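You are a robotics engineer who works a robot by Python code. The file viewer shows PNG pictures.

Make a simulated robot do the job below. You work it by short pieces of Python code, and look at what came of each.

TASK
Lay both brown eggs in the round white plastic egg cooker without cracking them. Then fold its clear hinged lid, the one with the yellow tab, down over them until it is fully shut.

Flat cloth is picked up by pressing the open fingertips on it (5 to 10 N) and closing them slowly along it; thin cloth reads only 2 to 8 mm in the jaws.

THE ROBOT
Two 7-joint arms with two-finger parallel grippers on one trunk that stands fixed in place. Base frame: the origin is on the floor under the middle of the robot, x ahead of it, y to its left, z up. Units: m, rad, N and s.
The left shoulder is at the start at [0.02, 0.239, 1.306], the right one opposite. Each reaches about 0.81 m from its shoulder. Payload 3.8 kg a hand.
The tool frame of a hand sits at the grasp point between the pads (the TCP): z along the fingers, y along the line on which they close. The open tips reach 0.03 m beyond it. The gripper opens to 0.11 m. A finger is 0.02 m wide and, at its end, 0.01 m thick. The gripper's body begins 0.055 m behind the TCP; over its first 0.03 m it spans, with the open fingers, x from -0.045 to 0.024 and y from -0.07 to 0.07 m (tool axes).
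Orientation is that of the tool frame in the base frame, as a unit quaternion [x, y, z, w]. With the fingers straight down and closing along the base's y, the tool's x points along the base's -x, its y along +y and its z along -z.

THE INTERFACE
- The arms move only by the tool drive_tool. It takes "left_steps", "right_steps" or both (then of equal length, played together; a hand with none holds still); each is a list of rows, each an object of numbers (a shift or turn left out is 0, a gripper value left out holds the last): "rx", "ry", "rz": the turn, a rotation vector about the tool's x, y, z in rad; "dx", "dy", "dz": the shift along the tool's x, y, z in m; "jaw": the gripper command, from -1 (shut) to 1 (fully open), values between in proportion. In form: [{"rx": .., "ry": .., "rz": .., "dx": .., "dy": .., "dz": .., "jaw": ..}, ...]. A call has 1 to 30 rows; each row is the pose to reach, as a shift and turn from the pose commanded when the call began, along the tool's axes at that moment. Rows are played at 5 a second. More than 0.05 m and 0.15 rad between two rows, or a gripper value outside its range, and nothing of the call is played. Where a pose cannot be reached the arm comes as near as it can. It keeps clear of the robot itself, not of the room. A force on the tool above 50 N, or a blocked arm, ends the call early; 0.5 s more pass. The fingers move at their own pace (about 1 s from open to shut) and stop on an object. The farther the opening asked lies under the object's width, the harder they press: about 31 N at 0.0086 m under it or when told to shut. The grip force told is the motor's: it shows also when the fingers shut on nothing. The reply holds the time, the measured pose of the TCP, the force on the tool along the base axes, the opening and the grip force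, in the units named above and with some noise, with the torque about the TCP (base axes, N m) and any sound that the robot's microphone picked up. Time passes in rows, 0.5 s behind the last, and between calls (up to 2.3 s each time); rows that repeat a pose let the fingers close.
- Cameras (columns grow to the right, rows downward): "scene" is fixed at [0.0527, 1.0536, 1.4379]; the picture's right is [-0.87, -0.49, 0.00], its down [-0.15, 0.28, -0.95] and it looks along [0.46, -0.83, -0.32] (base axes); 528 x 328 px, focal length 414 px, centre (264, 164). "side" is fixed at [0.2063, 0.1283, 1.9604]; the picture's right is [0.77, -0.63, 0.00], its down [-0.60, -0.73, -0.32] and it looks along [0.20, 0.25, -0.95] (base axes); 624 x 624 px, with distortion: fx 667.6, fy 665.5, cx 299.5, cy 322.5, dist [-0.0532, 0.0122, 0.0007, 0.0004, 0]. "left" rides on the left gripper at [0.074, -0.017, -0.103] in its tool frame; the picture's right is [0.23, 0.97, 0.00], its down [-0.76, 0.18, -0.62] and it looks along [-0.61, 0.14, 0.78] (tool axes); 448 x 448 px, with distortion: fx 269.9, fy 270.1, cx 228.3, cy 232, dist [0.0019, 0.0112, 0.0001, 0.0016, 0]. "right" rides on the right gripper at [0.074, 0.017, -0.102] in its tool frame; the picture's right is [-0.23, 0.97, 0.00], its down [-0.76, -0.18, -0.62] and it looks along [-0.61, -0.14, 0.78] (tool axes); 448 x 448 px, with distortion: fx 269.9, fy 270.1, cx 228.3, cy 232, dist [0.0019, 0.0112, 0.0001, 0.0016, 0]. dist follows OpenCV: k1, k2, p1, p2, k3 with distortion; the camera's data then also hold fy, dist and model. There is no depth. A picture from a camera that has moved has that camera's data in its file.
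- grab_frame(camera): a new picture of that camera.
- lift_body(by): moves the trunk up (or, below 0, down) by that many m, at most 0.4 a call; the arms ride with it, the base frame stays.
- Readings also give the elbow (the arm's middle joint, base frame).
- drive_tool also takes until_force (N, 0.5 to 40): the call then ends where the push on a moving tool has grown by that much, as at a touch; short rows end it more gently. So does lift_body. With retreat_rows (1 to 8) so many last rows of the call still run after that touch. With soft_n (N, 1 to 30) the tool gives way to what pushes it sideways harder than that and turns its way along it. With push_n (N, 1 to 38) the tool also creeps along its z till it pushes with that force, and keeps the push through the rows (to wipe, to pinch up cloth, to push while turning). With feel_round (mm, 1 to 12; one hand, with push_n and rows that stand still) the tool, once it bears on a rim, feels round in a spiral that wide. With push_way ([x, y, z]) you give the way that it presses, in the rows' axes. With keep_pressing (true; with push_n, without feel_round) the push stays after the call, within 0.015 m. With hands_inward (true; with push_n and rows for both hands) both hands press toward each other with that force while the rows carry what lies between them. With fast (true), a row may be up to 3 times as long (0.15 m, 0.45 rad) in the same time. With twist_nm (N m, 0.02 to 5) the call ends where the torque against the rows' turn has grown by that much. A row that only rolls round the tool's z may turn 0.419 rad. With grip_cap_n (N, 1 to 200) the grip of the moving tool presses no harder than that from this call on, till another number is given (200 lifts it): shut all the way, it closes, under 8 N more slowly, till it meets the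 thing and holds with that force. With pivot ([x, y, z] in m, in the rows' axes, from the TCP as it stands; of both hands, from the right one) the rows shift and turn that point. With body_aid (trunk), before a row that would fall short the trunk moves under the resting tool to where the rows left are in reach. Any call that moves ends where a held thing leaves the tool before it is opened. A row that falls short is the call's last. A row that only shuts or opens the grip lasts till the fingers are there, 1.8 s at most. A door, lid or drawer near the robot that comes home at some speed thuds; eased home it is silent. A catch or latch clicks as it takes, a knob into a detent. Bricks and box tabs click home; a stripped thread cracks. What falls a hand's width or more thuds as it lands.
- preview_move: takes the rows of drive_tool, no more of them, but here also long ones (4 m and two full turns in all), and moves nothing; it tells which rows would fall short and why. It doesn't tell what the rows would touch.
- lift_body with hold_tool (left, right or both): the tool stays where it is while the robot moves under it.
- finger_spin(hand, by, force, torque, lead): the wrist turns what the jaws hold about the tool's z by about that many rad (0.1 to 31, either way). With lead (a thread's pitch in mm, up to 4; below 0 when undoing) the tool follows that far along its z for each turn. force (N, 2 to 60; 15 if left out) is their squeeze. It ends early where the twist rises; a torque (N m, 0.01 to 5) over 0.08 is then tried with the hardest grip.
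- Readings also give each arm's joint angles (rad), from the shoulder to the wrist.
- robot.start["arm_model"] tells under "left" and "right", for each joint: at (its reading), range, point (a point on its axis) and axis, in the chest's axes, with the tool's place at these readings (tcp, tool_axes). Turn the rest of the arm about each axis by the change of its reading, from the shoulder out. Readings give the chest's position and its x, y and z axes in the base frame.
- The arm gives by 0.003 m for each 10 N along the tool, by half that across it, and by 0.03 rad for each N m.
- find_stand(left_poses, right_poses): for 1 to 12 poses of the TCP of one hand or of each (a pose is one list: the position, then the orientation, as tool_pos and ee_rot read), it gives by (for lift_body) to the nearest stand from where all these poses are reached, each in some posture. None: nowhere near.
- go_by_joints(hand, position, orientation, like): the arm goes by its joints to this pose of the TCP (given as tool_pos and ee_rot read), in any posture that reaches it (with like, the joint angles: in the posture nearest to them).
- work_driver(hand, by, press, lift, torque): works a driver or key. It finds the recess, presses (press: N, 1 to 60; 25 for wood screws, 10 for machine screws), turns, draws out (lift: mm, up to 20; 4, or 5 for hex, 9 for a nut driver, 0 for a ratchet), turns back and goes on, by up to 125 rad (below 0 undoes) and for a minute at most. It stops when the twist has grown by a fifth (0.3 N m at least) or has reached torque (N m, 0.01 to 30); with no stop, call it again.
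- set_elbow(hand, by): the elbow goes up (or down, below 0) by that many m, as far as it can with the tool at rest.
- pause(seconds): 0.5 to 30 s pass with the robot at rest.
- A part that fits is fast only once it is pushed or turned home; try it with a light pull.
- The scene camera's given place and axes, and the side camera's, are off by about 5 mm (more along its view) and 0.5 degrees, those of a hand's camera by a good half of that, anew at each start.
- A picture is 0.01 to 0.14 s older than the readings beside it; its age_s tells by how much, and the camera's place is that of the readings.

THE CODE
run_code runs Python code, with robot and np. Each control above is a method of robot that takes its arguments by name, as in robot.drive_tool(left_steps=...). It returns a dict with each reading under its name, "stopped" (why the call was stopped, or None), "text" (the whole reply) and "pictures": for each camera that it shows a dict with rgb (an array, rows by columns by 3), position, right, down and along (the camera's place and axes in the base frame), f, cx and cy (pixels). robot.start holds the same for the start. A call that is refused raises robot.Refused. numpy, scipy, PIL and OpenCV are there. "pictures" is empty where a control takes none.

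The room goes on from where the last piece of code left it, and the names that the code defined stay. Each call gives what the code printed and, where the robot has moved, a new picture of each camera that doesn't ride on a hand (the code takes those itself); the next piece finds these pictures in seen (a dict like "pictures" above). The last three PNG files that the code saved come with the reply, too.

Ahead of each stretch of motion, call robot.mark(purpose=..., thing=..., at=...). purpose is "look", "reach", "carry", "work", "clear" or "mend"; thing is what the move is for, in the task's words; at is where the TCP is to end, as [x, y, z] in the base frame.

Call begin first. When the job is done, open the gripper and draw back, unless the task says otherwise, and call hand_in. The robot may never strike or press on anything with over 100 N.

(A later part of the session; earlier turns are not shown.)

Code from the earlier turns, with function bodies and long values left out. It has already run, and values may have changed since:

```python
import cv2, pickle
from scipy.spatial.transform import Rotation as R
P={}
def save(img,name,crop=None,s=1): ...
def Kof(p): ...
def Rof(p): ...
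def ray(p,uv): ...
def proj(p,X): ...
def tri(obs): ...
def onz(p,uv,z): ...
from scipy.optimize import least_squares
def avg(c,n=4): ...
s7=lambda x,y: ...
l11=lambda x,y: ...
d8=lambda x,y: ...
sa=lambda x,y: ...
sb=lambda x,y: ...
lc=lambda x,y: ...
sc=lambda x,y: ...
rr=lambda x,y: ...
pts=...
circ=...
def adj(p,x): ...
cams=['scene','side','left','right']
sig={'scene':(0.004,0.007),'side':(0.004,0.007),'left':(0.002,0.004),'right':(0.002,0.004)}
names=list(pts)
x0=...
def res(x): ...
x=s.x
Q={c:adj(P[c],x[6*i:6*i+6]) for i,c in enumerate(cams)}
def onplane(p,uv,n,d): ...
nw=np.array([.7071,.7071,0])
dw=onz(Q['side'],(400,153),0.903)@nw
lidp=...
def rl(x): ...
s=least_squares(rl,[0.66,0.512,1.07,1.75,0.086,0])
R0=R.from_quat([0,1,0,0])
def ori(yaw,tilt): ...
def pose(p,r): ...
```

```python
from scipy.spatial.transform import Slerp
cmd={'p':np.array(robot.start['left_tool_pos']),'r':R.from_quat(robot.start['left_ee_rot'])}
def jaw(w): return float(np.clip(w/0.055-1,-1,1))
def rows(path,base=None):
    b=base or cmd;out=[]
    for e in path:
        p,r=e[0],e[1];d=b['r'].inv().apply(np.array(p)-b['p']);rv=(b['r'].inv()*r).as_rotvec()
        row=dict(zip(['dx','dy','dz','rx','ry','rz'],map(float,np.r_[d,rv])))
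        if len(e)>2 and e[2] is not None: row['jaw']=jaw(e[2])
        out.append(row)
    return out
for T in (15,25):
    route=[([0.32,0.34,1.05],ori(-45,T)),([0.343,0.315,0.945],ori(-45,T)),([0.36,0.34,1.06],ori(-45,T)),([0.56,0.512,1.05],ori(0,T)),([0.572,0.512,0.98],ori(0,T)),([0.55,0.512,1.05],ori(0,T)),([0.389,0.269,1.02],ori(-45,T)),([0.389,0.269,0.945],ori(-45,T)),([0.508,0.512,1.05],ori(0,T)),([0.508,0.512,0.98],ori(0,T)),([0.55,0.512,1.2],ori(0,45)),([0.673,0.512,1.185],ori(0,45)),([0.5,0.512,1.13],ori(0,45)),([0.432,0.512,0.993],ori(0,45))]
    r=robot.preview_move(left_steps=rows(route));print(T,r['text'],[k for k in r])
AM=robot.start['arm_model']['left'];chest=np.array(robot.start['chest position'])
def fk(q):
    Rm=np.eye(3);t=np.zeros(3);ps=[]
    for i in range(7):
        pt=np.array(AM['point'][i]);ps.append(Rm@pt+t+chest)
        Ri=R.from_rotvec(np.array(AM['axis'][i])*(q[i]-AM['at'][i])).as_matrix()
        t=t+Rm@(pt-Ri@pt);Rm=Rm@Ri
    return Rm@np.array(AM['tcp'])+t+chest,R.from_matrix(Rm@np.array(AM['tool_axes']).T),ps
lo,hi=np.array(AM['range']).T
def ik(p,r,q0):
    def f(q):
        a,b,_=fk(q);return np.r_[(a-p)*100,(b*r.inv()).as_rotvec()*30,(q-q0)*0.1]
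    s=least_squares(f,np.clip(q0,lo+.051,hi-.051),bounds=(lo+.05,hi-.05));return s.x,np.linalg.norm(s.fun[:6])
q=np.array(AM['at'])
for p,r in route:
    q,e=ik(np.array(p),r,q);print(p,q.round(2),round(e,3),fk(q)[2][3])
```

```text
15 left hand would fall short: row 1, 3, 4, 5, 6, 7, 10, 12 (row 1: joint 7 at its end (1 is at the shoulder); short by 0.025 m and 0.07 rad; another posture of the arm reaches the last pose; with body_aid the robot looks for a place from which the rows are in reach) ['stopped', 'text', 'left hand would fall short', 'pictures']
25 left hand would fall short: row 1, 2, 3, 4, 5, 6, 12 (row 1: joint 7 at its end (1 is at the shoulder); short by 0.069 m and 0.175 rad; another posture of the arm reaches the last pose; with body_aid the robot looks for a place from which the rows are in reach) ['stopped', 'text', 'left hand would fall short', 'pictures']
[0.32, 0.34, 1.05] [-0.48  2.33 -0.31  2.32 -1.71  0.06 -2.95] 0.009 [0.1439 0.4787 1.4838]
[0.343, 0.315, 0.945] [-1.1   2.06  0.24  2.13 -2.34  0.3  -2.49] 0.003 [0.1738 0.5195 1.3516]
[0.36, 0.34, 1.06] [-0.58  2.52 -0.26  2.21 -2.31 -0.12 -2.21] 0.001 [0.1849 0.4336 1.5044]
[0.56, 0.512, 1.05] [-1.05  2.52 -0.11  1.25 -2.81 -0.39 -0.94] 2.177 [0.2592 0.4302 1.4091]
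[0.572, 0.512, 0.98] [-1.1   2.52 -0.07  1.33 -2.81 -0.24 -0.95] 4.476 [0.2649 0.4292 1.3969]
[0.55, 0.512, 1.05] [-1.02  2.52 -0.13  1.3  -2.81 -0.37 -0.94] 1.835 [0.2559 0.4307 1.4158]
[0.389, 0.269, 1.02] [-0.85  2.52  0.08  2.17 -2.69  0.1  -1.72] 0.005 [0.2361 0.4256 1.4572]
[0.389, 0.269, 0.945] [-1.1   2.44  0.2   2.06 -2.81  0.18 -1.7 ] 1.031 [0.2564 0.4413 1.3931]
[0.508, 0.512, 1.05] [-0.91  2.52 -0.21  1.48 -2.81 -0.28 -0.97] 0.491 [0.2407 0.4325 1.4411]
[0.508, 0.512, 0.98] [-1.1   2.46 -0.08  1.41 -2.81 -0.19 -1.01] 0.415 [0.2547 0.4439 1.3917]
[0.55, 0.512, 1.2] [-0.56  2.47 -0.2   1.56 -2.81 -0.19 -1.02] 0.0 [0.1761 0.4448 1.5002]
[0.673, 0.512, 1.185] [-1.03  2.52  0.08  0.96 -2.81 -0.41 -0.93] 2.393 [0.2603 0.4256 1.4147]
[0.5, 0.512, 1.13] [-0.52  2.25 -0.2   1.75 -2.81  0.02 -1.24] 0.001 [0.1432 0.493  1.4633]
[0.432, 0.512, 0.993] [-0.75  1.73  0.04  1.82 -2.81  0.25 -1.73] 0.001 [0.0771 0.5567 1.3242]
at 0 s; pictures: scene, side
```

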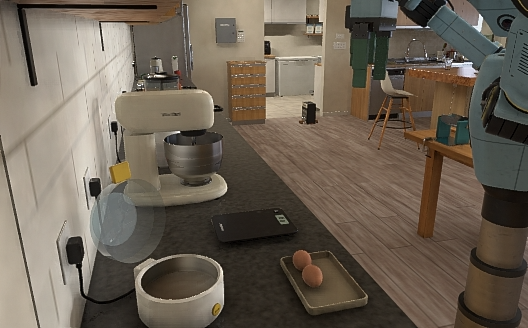

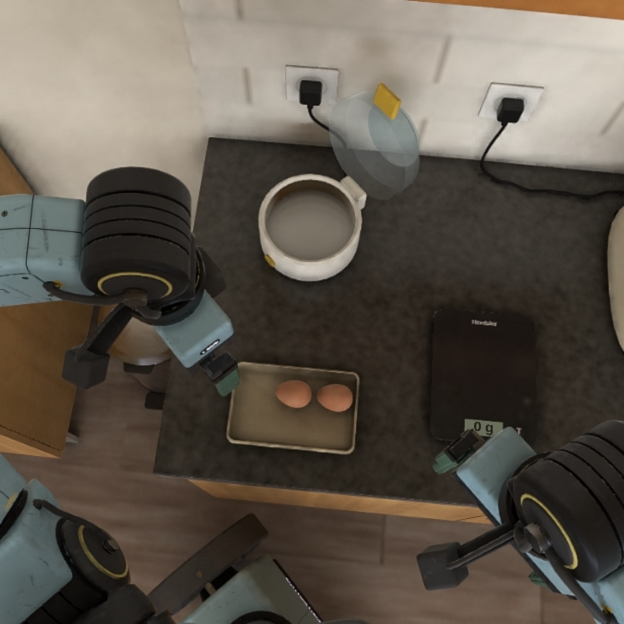

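```python
ax=[np.array(a) for a in AM['axis']];ptj=[np.array(a) for a in AM['point']];at=np.array(AM['at']);TA=np.array(AM['tool_axes']).T;tcp0=np.array(AM['tcp'])
def rod(a,t):
    K=np.array([[0,-a[2],a[1]],[a[2],0,-a[0]],[-a[1],a[0],0]]);return np.eye(3)+np.sin(t)*K+(1-np.cos(t))*K@K
def fkj(q,dz=0):
    Rm=np.eye(3);t=chest+[0,0,dz];ps=[];As=[]
    for i in range(7):
        ps.append(Rm@ptj[i]+t);As.append(Rm@ax[i]);Ri=rod(ax[i]/np.linalg.norm(ax[i]),q[i]-at[i]);t=t+Rm@(ptj[i]-Ri@ptj[i]);Rm=Rm@Ri
    p=Rm@tcp0+t;ps=np.array(ps);As=np.array(As)
    return p,Rm@TA,ps,np.vstack([np.cross(As,p-ps).T,As.T*0.3])
mid=(lo+hi)/2;half=(hi-lo)/2
def ik2(p,r,q,dz=0,n=40,center=0.05):
    q=q.copy();Rt=r.as_matrix()
    for i in range(n):
        a,b,ps,J=fkj(q,dz);e=np.r_[p-a,0.3*cv2.Rodrigues(Rt@b.T)[0].ravel()]
        Jp=J.T@np.linalg.inv(J@J.T+1e-4*np.eye(6));d=Jp@e
        if i<n-5: d+=(np.eye(7)-Jp@J)@(-center*((q-mid)/half)**3)
        m=np.abs(d).max();d*=min(1,0.3/max(m,1e-9));q=np.clip(q+d,lo+.03,hi-.03)
    return q,np.linalg.norm(e),ps
rng=np.random.default_rng(0)
F=R.from_euler('z',180,degrees=True)
for flip in (0,1):
  for nm,p,r in [('A',[0.343,0.315,0.945],ori(-45,15)),('far',[0.572,0.512,0.98],ori(0,15)),('tab',[0.673,0.512,1.185],ori(0,45)),('shut',[0.432,0.512,0.993],ori(0,45))]:
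    r=r*F if flip else r;S=[]
    for k in range(25):
        q,e,ps=ik2(np.array(p),r,rng.uniform(lo,hi),n=120,center=0.5)
        if e<1e-3 and all(np.abs(q-s[0]).max()>0.4 for s in S):S.append((q,ps[3]))
    print(flip,nm)
    for q,el in S:print('   ',q.round(2),el,np.minimum(q-lo,hi-q).min().round(2))
```

```text
0 A
    [-0.02  0.91 -0.22  2.12 -2.2   1.47  2.92] [0.0447 0.4884 1.1012] 0.08
    [ 1.81 -0.3   2.51  2.12  2.02  0.95  0.42] [0.329  0.1586 1.3576] 0.06
    [-1.06  2.33  0.14  2.12 -2.2   0.29 -2.4 ] [0.2297 0.4697 1.3909] 0.1
    [ 0.48  1.26 -0.95  2.12  1.09 -1.09  0.02] [0.0901 0.5387 1.2068] 0.4
    [-1.09  2.21  0.25  2.12  1.07 -0.41  0.53] [0.2081 0.4936 1.3708] 0.06
0 far
    [1.42 0.09 1.84 0.84 1.75 1.13 2.11] [0.3328 0.2973 1.2485] 0.5
    [ 1.    0.81 -0.85  0.84  1.13 -1.26 -0.1 ] [0.2304 0.4569 1.1929] 0.75
0 tab
    [ 1.23  0.79 -0.69  0.87  1.05 -1.09 -0.13] [0.2542 0.454  1.2477] 0.84
    [1.75 0.09 1.91 0.87 1.93 1.01 1.97] [0.3348 0.2957 1.3526] 0.49
0 shut
    [-0.76  1.69  0.09  1.82  0.44 -0.27  1.27] [0.0701 0.5582 1.3157] 0.39
    [ 0.27  1.55 -0.83  1.82 -2.42  0.35 -2.28] [0.0468 0.5604 1.2827] 0.45
    [ 0.25  1.55 -0.8   1.82  0.73 -0.35  0.86] [0.0467 0.5604 1.2825] 0.7
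    [-0.97  2.41 -0.37  1.82 -0.94 -0.62 -2.97] [0.2278 0.4617 1.4137] 0.03
    [-0.85  2.14 -0.22  1.82  2.35  0.39 -0.24] [0.1647 0.5138 1.3952] 0.3
    [1.75 0.15 2.33 1.82 2.37 1.21 0.78] [0.334 0.307 1.342] 0.23
    [ 0.05  0.38  0.6   1.82 -2.48  1.35  2.7 ] [0.059  0.3724 1.0135] 0.31
    [-0.23  0.87  0.29  1.82  0.9  -0.93  0.01] [0.0005 0.4901 1.1027] 0.7
1 A
    [-0.06  0.46  0.09  2.12  0.68 -1.82  2.59] [0.033  0.3849 1.0172] 0.19
    [-1.12  2.16  0.31  2.12 -2.04  0.46  0.47] [0.1989 0.5023 1.3613] 0.03
    [ 0.56  1.28 -1.05  2.12 -2.04  1.06  0.04] [0.0945 0.5402 1.2149] 0.4
    [ 1.77 -0.36  2.45  2.12 -1.11 -1.02  0.46] [0.3266 0.1429 1.3436] 0.04
1 far
    [ 1.23  0.88 -1.41  0.84 -1.65  1.08 -0.05] [0.2353 0.4689 1.2332] 0.81
    [ 1.4   0.09  1.8   0.84  1.79  1.15 -1.03] [0.3322 0.2962 1.2441] 0.49
    [ 1.22  0.08  1.4   0.84 -0.96 -1.33  2.19] [0.3206 0.2949 1.2007] 0.49
1 tab
    [ 1.49  0.9  -1.34  0.87 -1.69  0.88 -0.05] [0.2433 0.4724 1.2945] 0.84
    [ 1.72  0.08  1.83  0.87  1.99  1.04 -1.16] [0.3364 0.2932 1.3442] 0.48
    [ 1.51  0.07  1.39  0.87 -0.76 -1.22  2.12] [0.3388 0.2912 1.2927] 0.47
1 shut
    [ 1.54 -0.02  2.12  1.82  2.51  1.39 -2.13] [0.3417 0.2586 1.2799] 0.35
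    [ 1.44 -0.07  2.01  1.82 -0.55 -1.46  1.11] [0.3385 0.2423 1.2497] 0.33
    [-0.75  1.86 -0.06  1.81 -0.13 -0.24 -1.16] [0.1024 0.5483 1.3509] 0.4
    [-0.78  1.96 -0.12  1.82  2.68  0.27  2.4 ] [0.1242 0.5383 1.3695] 0.18
    [ 0.12  1.54 -0.67  1.82 -2.41  0.35  0.85] [0.0459 0.5604 1.2813] 0.45
    [ 0.41  0.02  0.97  1.81  0.32 -1.61  2.22] [0.1631 0.2689 1.0171] 0.4
    [ 0.36  1.55 -0.92  1.82  0.72 -0.35 -2.28] [0.0472 0.5604 1.2834] 0.7
    [-0.32  1.08  0.18  1.82 -2.2   0.75  0.19] [0.0002 0.5248 1.1556] 0.66
at 0 s; pictures: none, as the robot has not moved
```

```python
def O(yaw,tilt): return ori(yaw,tilt)*F
for uv in [(60,457),(75,410),(0,450),(0,435),(95,310),(35,190)]: print(uv,onz(Q['side'],uv,0.08),onz(Q['side'],uv,0.9))
print(onz(Q['left'],(394,75),0.08),onz(Q['left'],(448,98),0.08))
for T in (15,20,25):
    route=[([0.32,0.34,1.05],O(-45,T)),([0.343,0.315,0.945],O(-45,T)),([0.36,0.34,1.06],O(-45,T)),([0.56,0.512,1.05],O(0,T)),([0.572,0.512,0.98],O(0,T)),([0.55,0.512,1.05],O(0,T)),([0.389,0.269,1.02],O(-45,T)),([0.389,0.269,0.945],O(-45,T)),([0.508,0.512,1.05],O(0,T)),([0.508,0.512,0.98],O(0,T)),([0.55,0.512,1.2],O(0,45)),([0.673,0.512,1.185],O(0,45)),([0.5,0.512,1.13],O(0,45)),([0.432,0.512,0.993],O(0,45))]
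    r=robot.preview_move(left_steps=rows(route));print(T,r['text'])
```

```text
(60, 457) [-0.163   0.7369  0.08  ] [-0.0006  0.4719  0.9   ]
(75, 410) [-0.0554  0.8219  0.08  ] [0.06   0.5199 0.9   ]
(0, 450) [-0.2857  0.8619  0.08  ] [-0.0698  0.5424  0.9   ]
(0, 435) [-0.2631  0.8984  0.08  ] [-0.0571  0.563   0.9   ]
(95, 310) [0.1605 1.0391 0.08  ] [0.1818 0.6423 0.9   ]
(35, 190) [0.2395 1.5081 0.08  ] [0.2263 0.9067 0.9   ]
[0.2125 1.0992 0.08  ] [0.2422 1.4025 0.08  ]
15 every row is in reach
20 every row is in reach
25 every row is in reach
at 0 s; pictures: scene, side
```

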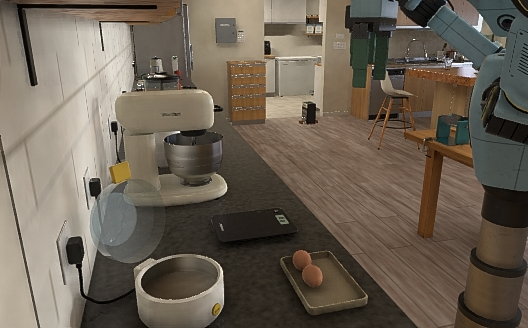

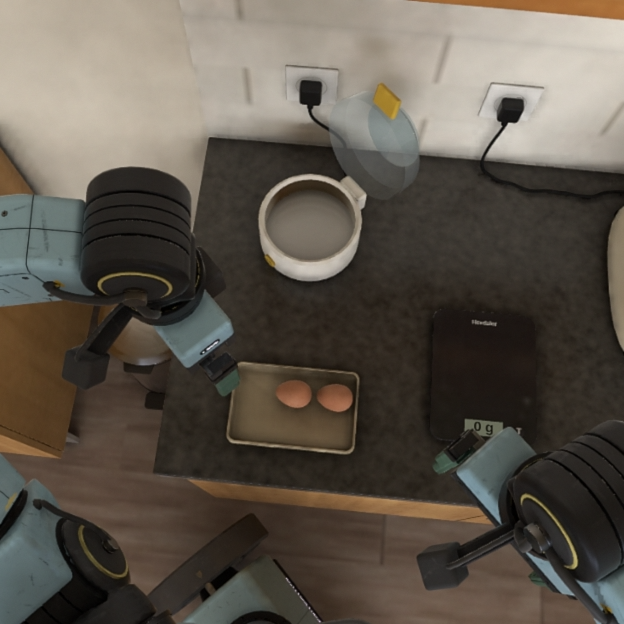

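```python
last={}
def go(path,**kw):
    global last
    r=robot.drive_tool(left_steps=rows(path),**kw);last=r
    if r['stopped'] is None and not any(k in kw for k in('soft_n','push_n')):
        cmd['p']=np.array(path[-1][0],float);cmd['r']=path[-1][1]
    else:
        cmd['p']=np.array(r['left_tool_pos']);cmd['r']=R.from_quat(r['left_ee_rot'])
    print('\n'.join(l for l in r['text'].split('\n') if not l.startswith(('right','chest axes','trunk'))),'\nstopped:',r['stopped'])
    return r
def ease(n,a=0.3):
    t=np.arange(1,n+1)/n;v=1/(1-a)
    return np.where(t<a,v*t*t/(2*a),np.where(t>1-a,1-v*(1-t)**2/(2*a),v*(t-a/2)))
def line(p,r,n,w=None,a=0.3):
    sl=Slerp([0,1],R.concatenate([cmd['r'],r]))
    return [(cmd['p']+(np.array(p)-cmd['p'])*s,sl(min(s,1)),w) for s in ease(n,a)]
T=20
path=line([0.335,0.323,1.025],O(-45,T),22,0.06,a=0.2)
print(robot.preview_move(left_steps=rows(path))['text'])
robot.mark(purpose='reach',thing='first brown egg',at=[0.343,0.315,0.945])
r=go(path)
L1=avg('left');save(L1['rgb'],'l.png',s=2)
print(r['pictures'].keys())
```

```text
every row is in reach
time: 4.9
left_tool_pos: [0.3357, 0.3222, 1.0232]
left_ee_rot: [0.911, -0.374, 0.161, 0.066]
left_ft_force: [-0.3, -0.2, 0.1]
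left_moment: [0.02, 0.0, -0.01]
left_gripper_width: 0.0605
left_finger_force: 0.0
left_joint angles: [-0.663, 2.258, -0.061, 2.269, -1.868, 0.272, 0.391]
left_elbow: [0.1714, 0.4895, 1.4489]
left joints allow a turn about the tool's z of: [4.363, -2.793]
chest position: [-0.0005, 0.0, 1.3058] 
stopped: None
dict_keys([])
at 5 s; pictures: scene, side, l.png
```

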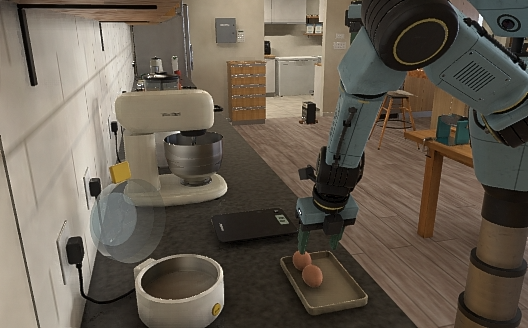

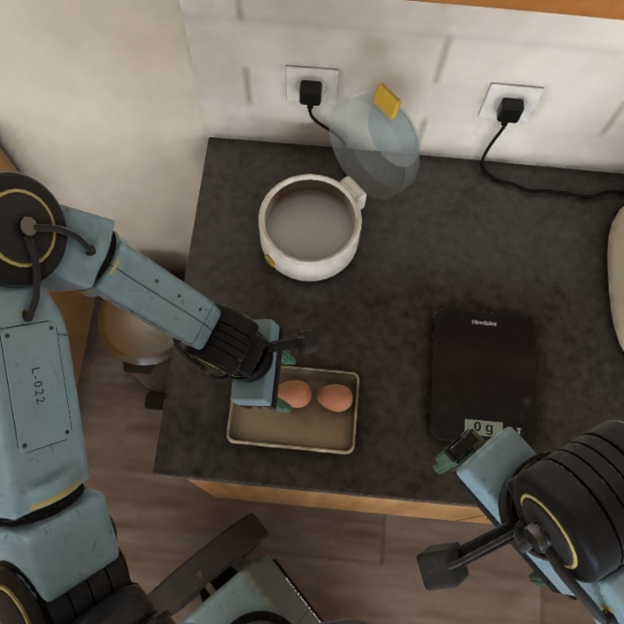

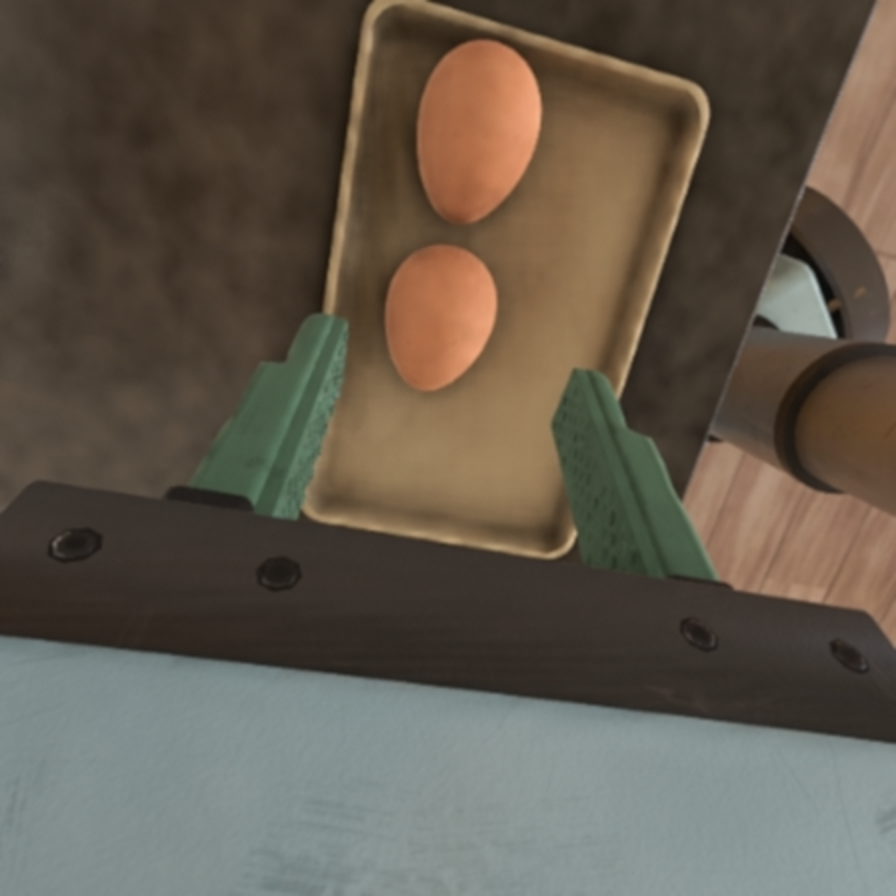

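```python
from scipy import ndimage as ndi
dirs=np.array([[np.cos(a),np.sin(a)] for a in np.arange(12)*np.pi/6])
def eggmask(p,X,s=4):
    im=cv2.resize(np.asarray(p['rgb'],np.float32),None,fx=s,fy=s,interpolation=cv2.INTER_CUBIC)
    f=im[...,0]-im[...,1];u,v=(proj(p,X)[0]*s).astype(int)
    g=f/(im[...,0]+10);th=(g[v-4:v+4,u-4:u+4].mean()+0.16)/2
    m=ndi.binary_opening((g>th)&(f>22),iterations=3);lab,_=ndi.label(m);return ndi.binary_fill_holes(lab==lab[v,u])
def supp(m,s=4):
    yx=np.argwhere(m)[:,::-1]+0.5;return (yx/s@dirs.T).max(0)
def eggpts(c,yaw,a,b,k,pitch=0):
    t=np.linspace(0,np.pi,25)[:,None];ph=np.linspace(0,2*np.pi,32,endpoint=False)[None]
    rr_=b*np.sin(t)*(1+k*np.cos(t));X=np.stack([a*np.cos(t)+0*ph,rr_*np.cos(ph),rr_*np.sin(ph)],-1).reshape(-1,3)
    return R.from_euler('ZY',[yaw,pitch]).apply(X)+c
E0={'A':np.array([0.3471,0.311,0.928]),'B':np.array([0.3926,0.2646,0.929])}
views={'side':('side',P['side']),'L0':('left',P['left']),'right':('right',P['right']),'L1':('left',L1),'scene':('scene',P['scene'])}
S={}
for vn in ['side','L1','right']:
    for e in E0:
        m=eggmask(views[vn][1],E0[e]);S[vn,e]=supp(m);print(vn,e,m.sum()/16,(S[vn,e][:6]+S[vn,e][6:]).round(1))
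rd=robot.grab_frame(camera='left');print(rd.keys())
tp=np.array(last['left_tool_pos']);tr=R.from_quat(last['left_ee_rot'])
print(tr.inv().apply(L1['position']-tp))
for sx in(1,-1):
    for sy in (-1,1): print(sx,sy,proj(L1,tp+tr.apply([sx*0.01,sy*0.0302,0.03]))*2)
save(L1['rgb'],'l.png',(130,130,330,260),6)
save(np.clip(seen['scene']['rgb']*1.4,0,255),'a.png',(270,200,380,320),8)
save(np.clip(seen['side']['rgb']*1.3,0,255),'b.png',(240,320,370,430),8)
```

```text
side A 793.5 [36.  35.6 31.3 28.2 29.4 33.4]
side B 802.0 [36.  35.5 31.6 28.2 29.6 33.6]
L1 A 3327.125 [58.3 59.2 66.7 74.2 73.8 65.6]
L1 B 4695.8125 [64.2 67.  82.7 93.7 92.9 79.8]
right A 1023.4375 [37.8 27.7 30.9 42.2 49.2 47.8]
right B 783.4375 [32.5 24.9 27.6 36.  41.4 40.1]
dict_keys(['stopped', 'text', 'taken', 'pictures'])
[ 0.074  -0.0162 -0.1035]
1 -1 [[350.8838 322.972 ]]
1 1 [[568.9358 369.5915]]
-1 -1 [[343.367  387.7255]]
-1 1 [[545.3815 427.5533]]
at 5 s; pictures: l.png, a.png, b.png
```

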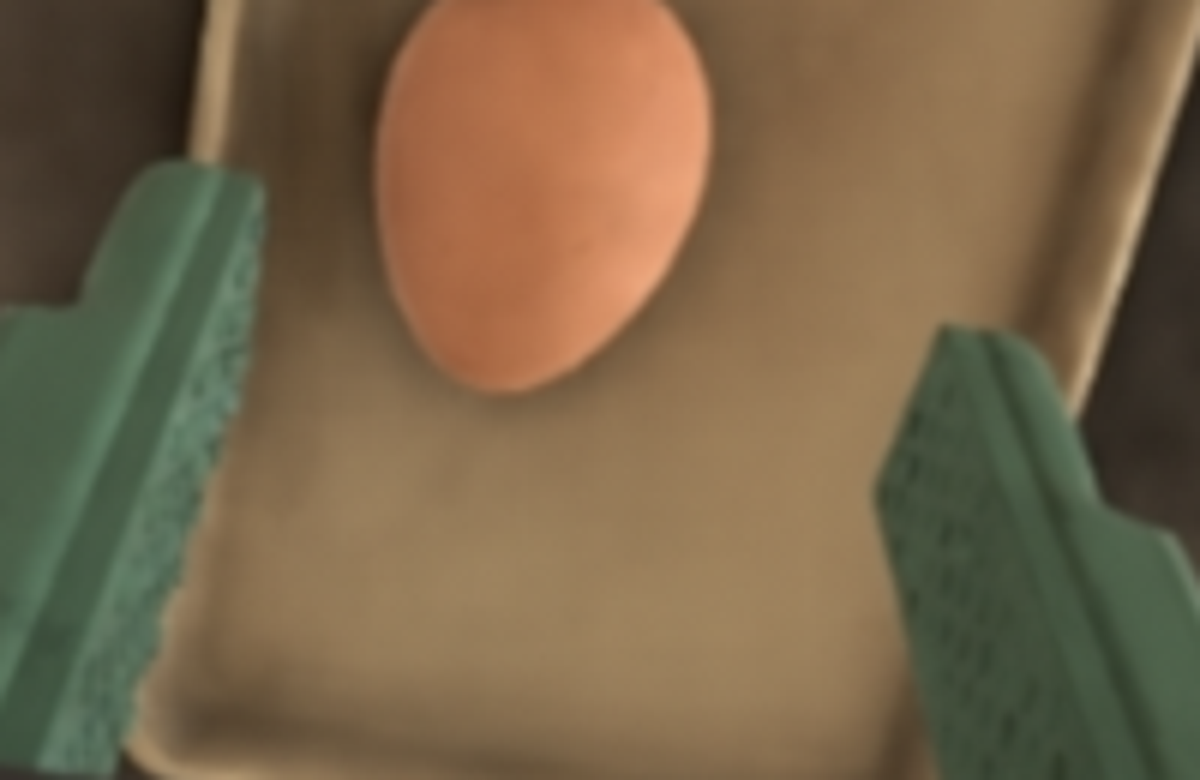

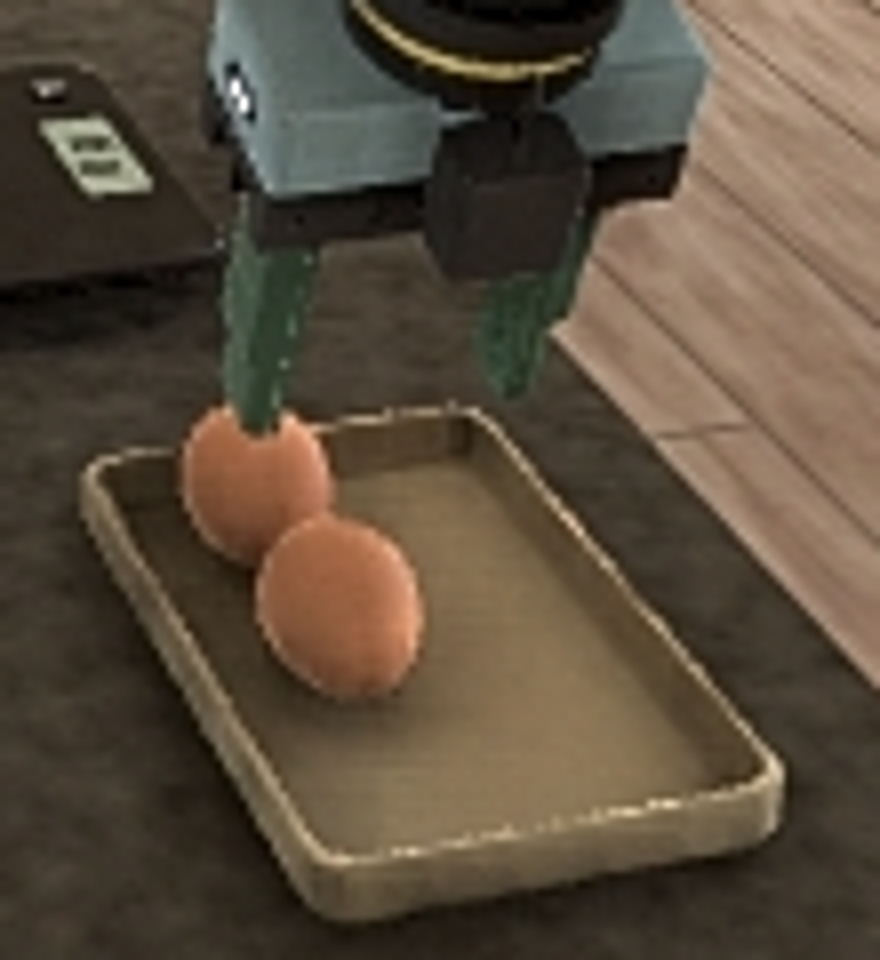

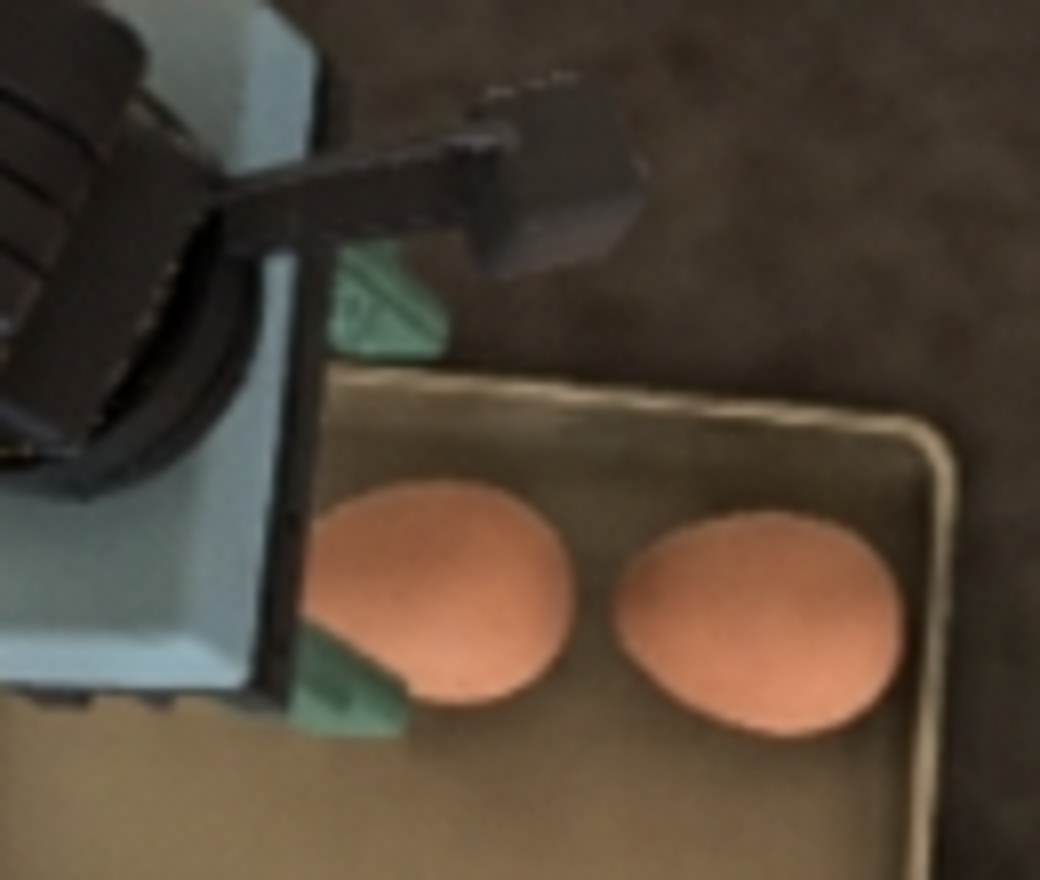

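```python
def adjc(p,x):
    q=dict(p);Rm=Rof(p);q['position']=p['position']+Rm@x[:3];q['right'],q['down'],q['along']=(Rm@R.from_rotvec(x[3:]).as_matrix()).T;return q
views={'side':('side',P['side']),'left':('left',P['left']),'right':('right',P['right']),'L1':('left',L1),'scene':('scene',P['scene'])}
pts2={k:list(v) for k,v in pts.items() if not k.startswith('egg')}
pts2['trayNR'].append(('L1',(698/2,92/2)));pts2['trayNL'].append(('L1',(563/2,551/2)));pts2['trayFL'].append(('L1',(310/2,514/2)));pts2['trayFR'].append(('L1',(380/2,3/2)))
eggc=[('A',lc(332,371)),('A',sc(1049,544)),('B',lc(229,440)),('B',sc(1008,481))]
known=[(tp+tr.apply([0.009,0,0.03]),'L1',(130+(265+943)/12,130+(185+327)/12),1.0),
 (tp+tr.apply([0,-0.035,0.03]),'scene',(270+260/8,200+430/8),1.0),(tp+tr.apply([0,0.035,0.03]),'scene',(270+510/8,200+393/8),1.0),
 (tp+tr.apply([0.009,-0.035,0.03]),'side',(240+448/8,320+335/8),1.0),(tp+tr.apply([0.009,0.035,0.03]),'side',(240+408/8,320+712/8),1.0)]
names=list(pts2);nP=len(names)
def BA():
    x0=np.r_[np.zeros(24),np.concatenate([tri([(views[c][1],uv) for c,uv in pts2[k]])[0] for k in names]),E0['A'],-0.78,E0['B'],-0.78,0.0285,0.022,0.15,0.0, 0.5465,0.512,0.975,0.075,0.085,0.94,0.91]
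    def res(x):
        V={vn:adjc(p,x[6*cams.index(c):6*cams.index(c)+6]) for vn,(c,p) in views.items()};r=[]
        for i,c in enumerate(cams): r+=list(x[6*i:6*i+3]/sig[c][0]/[1,1,2])+list(x[6*i+3:6*i+6]/sig[c][1])
        for j,k in enumerate(names):
            X=x[24+3*j:27+3*j]
            for c,uv in pts2[k]: r+=list((proj(V[c],X)[0]-uv)/(2 if c[0]=='L' else 0.8))
        g=x[24+3*nP:]
        EP={'A':eggpts(g[:3],g[3],*g[8:12]),'B':eggpts(g[4:7],g[7],*g[8:12])};r.append(g[11]/0.2)
        for (vn,e),sv in S.items(): r+=list(((proj(V[vn],EP[e])@dirs.T).max(0)-sv)/0.9)
        for e,(vn,uv) in eggc:
            u=proj(V[vn],EP[e]);r+=list(((u.max(0)+u.min(0))/2-uv)/0.5)
        for X,vn,uv,sg in known: r+=list((proj(V[vn],X)[0]-uv)/sg)
        cx,cy,zr,ri,ro,zf,zb=x[-7:]
        for k,(z,rad) in {'inner':(zr,ri),'outer':(zr,ro),'floor':(zf,ri),'foot':(zb,ro)}.items():
            for c,uv in circ[k]:
                X=onz(V[c],uv,z);r.append((np.hypot(X[0]-cx,X[1]-cy)-rad)/0.0015)
        return np.array(r)
    s=least_squares(res,x0,x_scale=0.01,diff_step=None,max_nfev=25);x=s.x
    print(np.sqrt(np.mean(s.fun**2)));print(x[:24].reshape(4,6))
    for j,k in enumerate(names):print(k,x[24+3*j:27+3*j])
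    print('eggs',x[24+3*nP:-7]);print('cooker',x[-7:]);return x
x=BA();camx={c:x[6*i:6*i+6].copy() for i,c in enumerate(cams)}
g=x[24+3*nP:]
for c in (g[:3],g[4:7]):
    a=x[24:27];b=x[33:36];d=(b-a)[:2];n=np.array([d[1],-d[0]]);n/=np.linalg.norm(n);print(n,(a-c)[:2]@n)
V1=adjc(L1,camx['left'])
for uv in [(355,120),(343,200),(332,280)]:
    X=onz(V1,np.array(uv)/2,x[26]);print(X,(X-g[:3])@nw,(X-g[4:7])@nw)
```

```text
0.7006600670644625
[[-0.0002 -0.0011  0.0019  0.0137 -0.0077 -0.0034]
 [ 0.0023 -0.0018 -0.0003  0.0018  0.0019  0.0003]
 [ 0.0005  0.001  -0.0001 -0.0053 -0.002   0.0021]
 [-0.0009  0.0003  0.0003 -0.0013 -0.0006 -0.003 ]]
trayFR [0.4488 0.2721 0.9206]
trayNR [0.3628 0.1859 0.9193]
trayNL [0.2282 0.32   0.9224]
trayFL [0.3145 0.4066 0.921 ]
button [0.4642 0.5139 0.9305]
tabC [0.6898 0.5138 1.1695]
hingeL [0.655  0.5363 0.9736]
hingeR [0.6544 0.4895 0.9746]
disp [0.5464 0.0806 0.9218]
logo [0.6703 0.206  0.9208]
eggs [ 0.351   0.3115  0.9261 -0.8464  0.3966  0.2659  0.9264 -0.8583  0.0288  0.022   0.16   -0.1093]
cooker [0.5515 0.513  0.9752 0.0753 0.0865 0.9415 0.915 ]
[0.7077 0.7065] 0.04131247150005612
[0.7077 0.7065] 0.04123590624034818
[0.4251 0.2987 0.9206] 0.04334535303060066 0.043320519729670284
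[0.4066 0.3176 0.9206] 0.04362735862535072 0.043602525324420355
[0.3861 0.338  0.9206] 0.04352865990797448 0.04350382660704411
at 5 s; pictures: none, as the robot has not moved
```

```python
def widest(c,yaw): return c+0.0035*np.array([np.cos(yaw),np.sin(yaw),0.1])
WA=widest(g[:3],g[3]);WB=widest(g[4:7],g[7]);CK=x[-7:].copy()
RA=O(-47,T);DEP=0.017
pA=WA-RA.apply([0,0,DEP])-0.0005*nw;print(pA)
robot.mark(purpose='reach',thing='first brown egg',at=list(map(float,pA)))
p0=cmd['p'].copy();path=[]
for s_,sxy in zip([0.12,0.38,0.65,0.84,0.95,1.0],[0.25,0.6,0.88,1,1,1]):
    p=p0+(pA-p0)*np.array([sxy,sxy,s_]);path.append((p,O(-45-2*sxy,T),0.055))
print(robot.preview_move(left_steps=rows(path))['text'])
r=go(path)
L2=avg('left');save(L2['rgb'],'l.png',s=2)
V=adjc(L2,camx['left']);im=cv2.resize(L2['rgb'].astype('uint8'),None,fx=2,fy=2,interpolation=cv2.INTER_CUBIC)
for c,yw in((g[:3],g[3]),(g[4:7],g[7])):
    h=cv2.convexHull((proj(V,eggpts(c,yw,*g[8:12]))*2).astype(np.int32));cv2.polylines(im,[h],True,(0,255,255),1)
save(im,'l.png')
```

```text
[0.349  0.3128 0.9424]
every row is in reach
time: 6.6
left_tool_pos: [0.3491, 0.3127, 0.9433]
left_ee_rot: [0.903, -0.393, 0.157, 0.069]
left_ft_force: [-0.1, -0.6, -0.3]
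left_moment: [-0.02, 0.0, 0.01]
left_gripper_width: 0.0555
left_finger_force: 0.0
left_joint angles: [-1.121, 2.155, 0.271, 2.1, -2.138, 0.344, 0.508]
left_elbow: [0.197, 0.501, 1.3599]
left joints allow a turn about the tool's z of: [4.363, -2.618]
chest position: [-0.0003, -0.0004, 1.3058] 
stopped: None
at 7 s; pictures: scene, side, l.png
```

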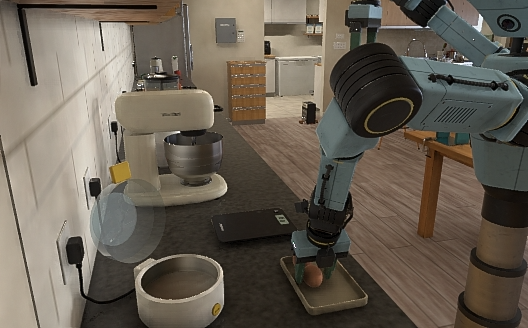

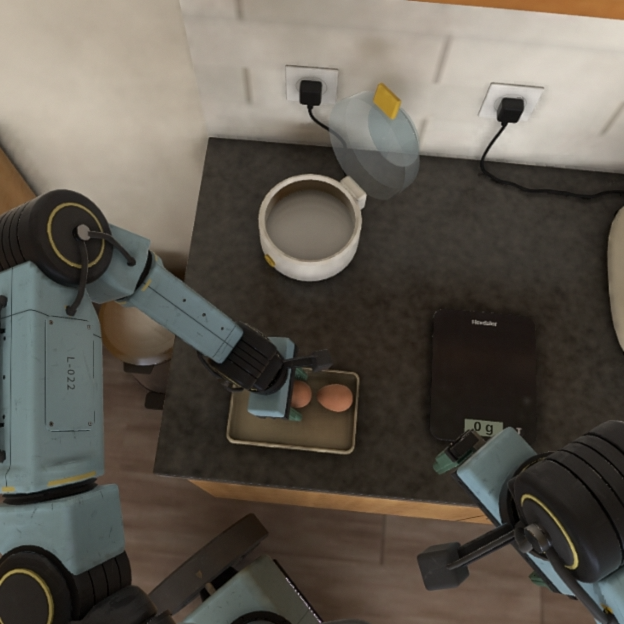

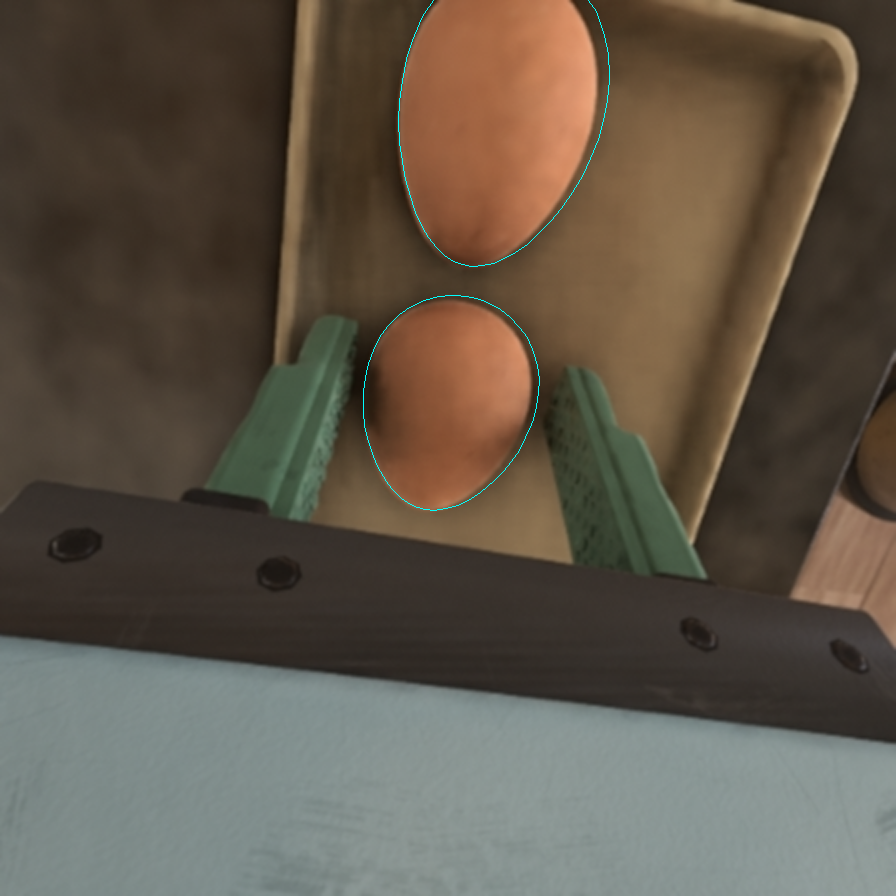

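```python
r=go([(cmd['p'],cmd['r'],0.0)],grip_cap_n=5)
L3=avg('left');save(L3['rgb'],'l.png',s=2)
```

```text
time: 7.9
left_tool_pos: [0.3491, 0.313, 0.9433]
left_ee_rot: [0.903, -0.393, 0.157, 0.069]
left_ft_force: [-0.2, -0.2, 0.7]
left_mean force: [0.03, 0.25, -0.08]
left_moment: [0.02, 0.0, -0.01]
left_gripper_width: 0.041
left_finger_force: 4.7
left_joint angles: [-1.121, 2.154, 0.271, 2.1, -2.138, 0.344, 0.508]
left_elbow: [0.1975, 0.506, 1.3606]
left joints allow a turn about the tool's z of: [4.363, -2.618]
chest position: [-0.0004, -0.0002, 1.3058] 
stopped: None
at 8 s; pictures: scene, side, l.png
```

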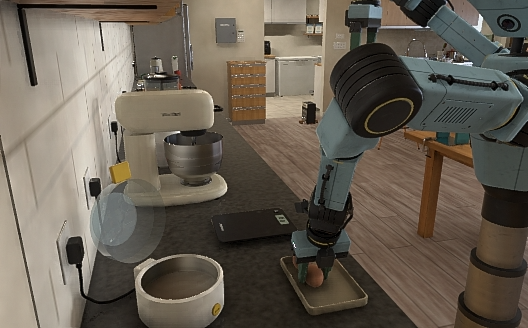

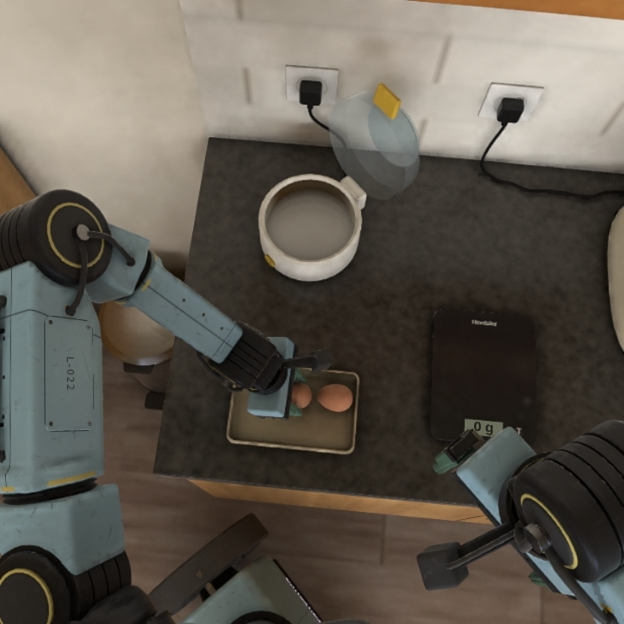

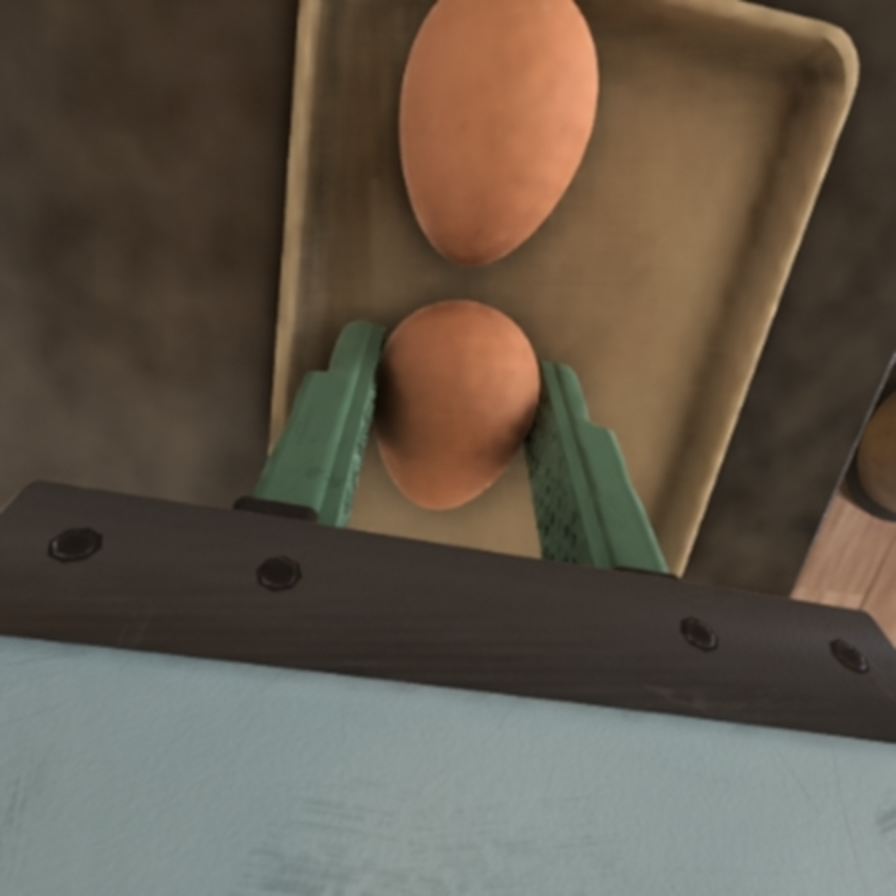

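```python
from scipy.interpolate import BSpline
def curve(ctrl,r1,n,w=None,a=0.3,rspan=(0.12,0.85),k=2):
    C=np.array([cmd['p']]+[np.array(c,float) for c in ctrl]);m=len(C)
    kn=np.r_[np.zeros(k),np.linspace(0,1,m-k+1),np.ones(k)];X=BSpline(kn,C,k)(np.linspace(0,1,600))
    L=np.r_[0,np.cumsum(np.linalg.norm(np.diff(X,axis=0),axis=1))];L/=L[-1]
    sl=Slerp([0,1],R.concatenate([cmd['r'],r1]));out=[]
    for s_ in ease(n,a):
        p=np.array([np.interp(s_,L,X[:,i]) for i in range(3)]);u=np.clip((s_-rspan[0])/(rspan[1]-rspan[0]),0,1)
        out.append((p,sl(u),w(s_) if callable(w) else w))
    return out
RC=O(0,T);pf=np.array([0.579,0.513,0.992])
path=curve([pA+[0,0,0.11],[0.46,0.41,1.07],[pf[0],pf[1],1.07],pf],RC,17)
for e in path:print(e[0])
pv=robot.preview_move(left_steps=rows(path+[(pf-[0,0,0.02],RC)]))['text'];print(pv)
if 'every row' in pv:
    robot.mark(purpose='carry',thing='first brown egg',at=[0.579,0.513,0.98])
    r=go(path);L4=avg('left');save(L4['rgb'],'l.png',s=2)
```

```text
[0.349  0.3128 0.946 ]
[0.3492 0.313  0.9567]
[0.3504 0.314  0.9746]
[0.354  0.3172 0.9992]
[0.3636 0.3256 1.0287]
[0.3837 0.3432 1.053 ]
[0.4101 0.3663 1.0621]
[0.4375 0.3903 1.0656]
[0.4651 0.4143 1.0681]
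[0.4926 0.4382 1.0695]
[0.5203 0.4622 1.07  ]
[0.5474 0.4857 1.0643]
[0.5672 0.5028 1.046 ]
[0.5758 0.5103 1.0239]
[0.5784 0.5125 1.0063]
[0.579  0.513  0.9956]
[0.579 0.513 0.992]
left hand would fall short: row 14, 15, 16, 17, 18 (row 14: joint 1 at its end (1 is at the shoulder); short by 0.017 m and 0.0 rad; another posture of the arm reaches the last pose; with body_aid the robot looks for a place from which the rows are in reach)
at 8 s; pictures: scene, side
```

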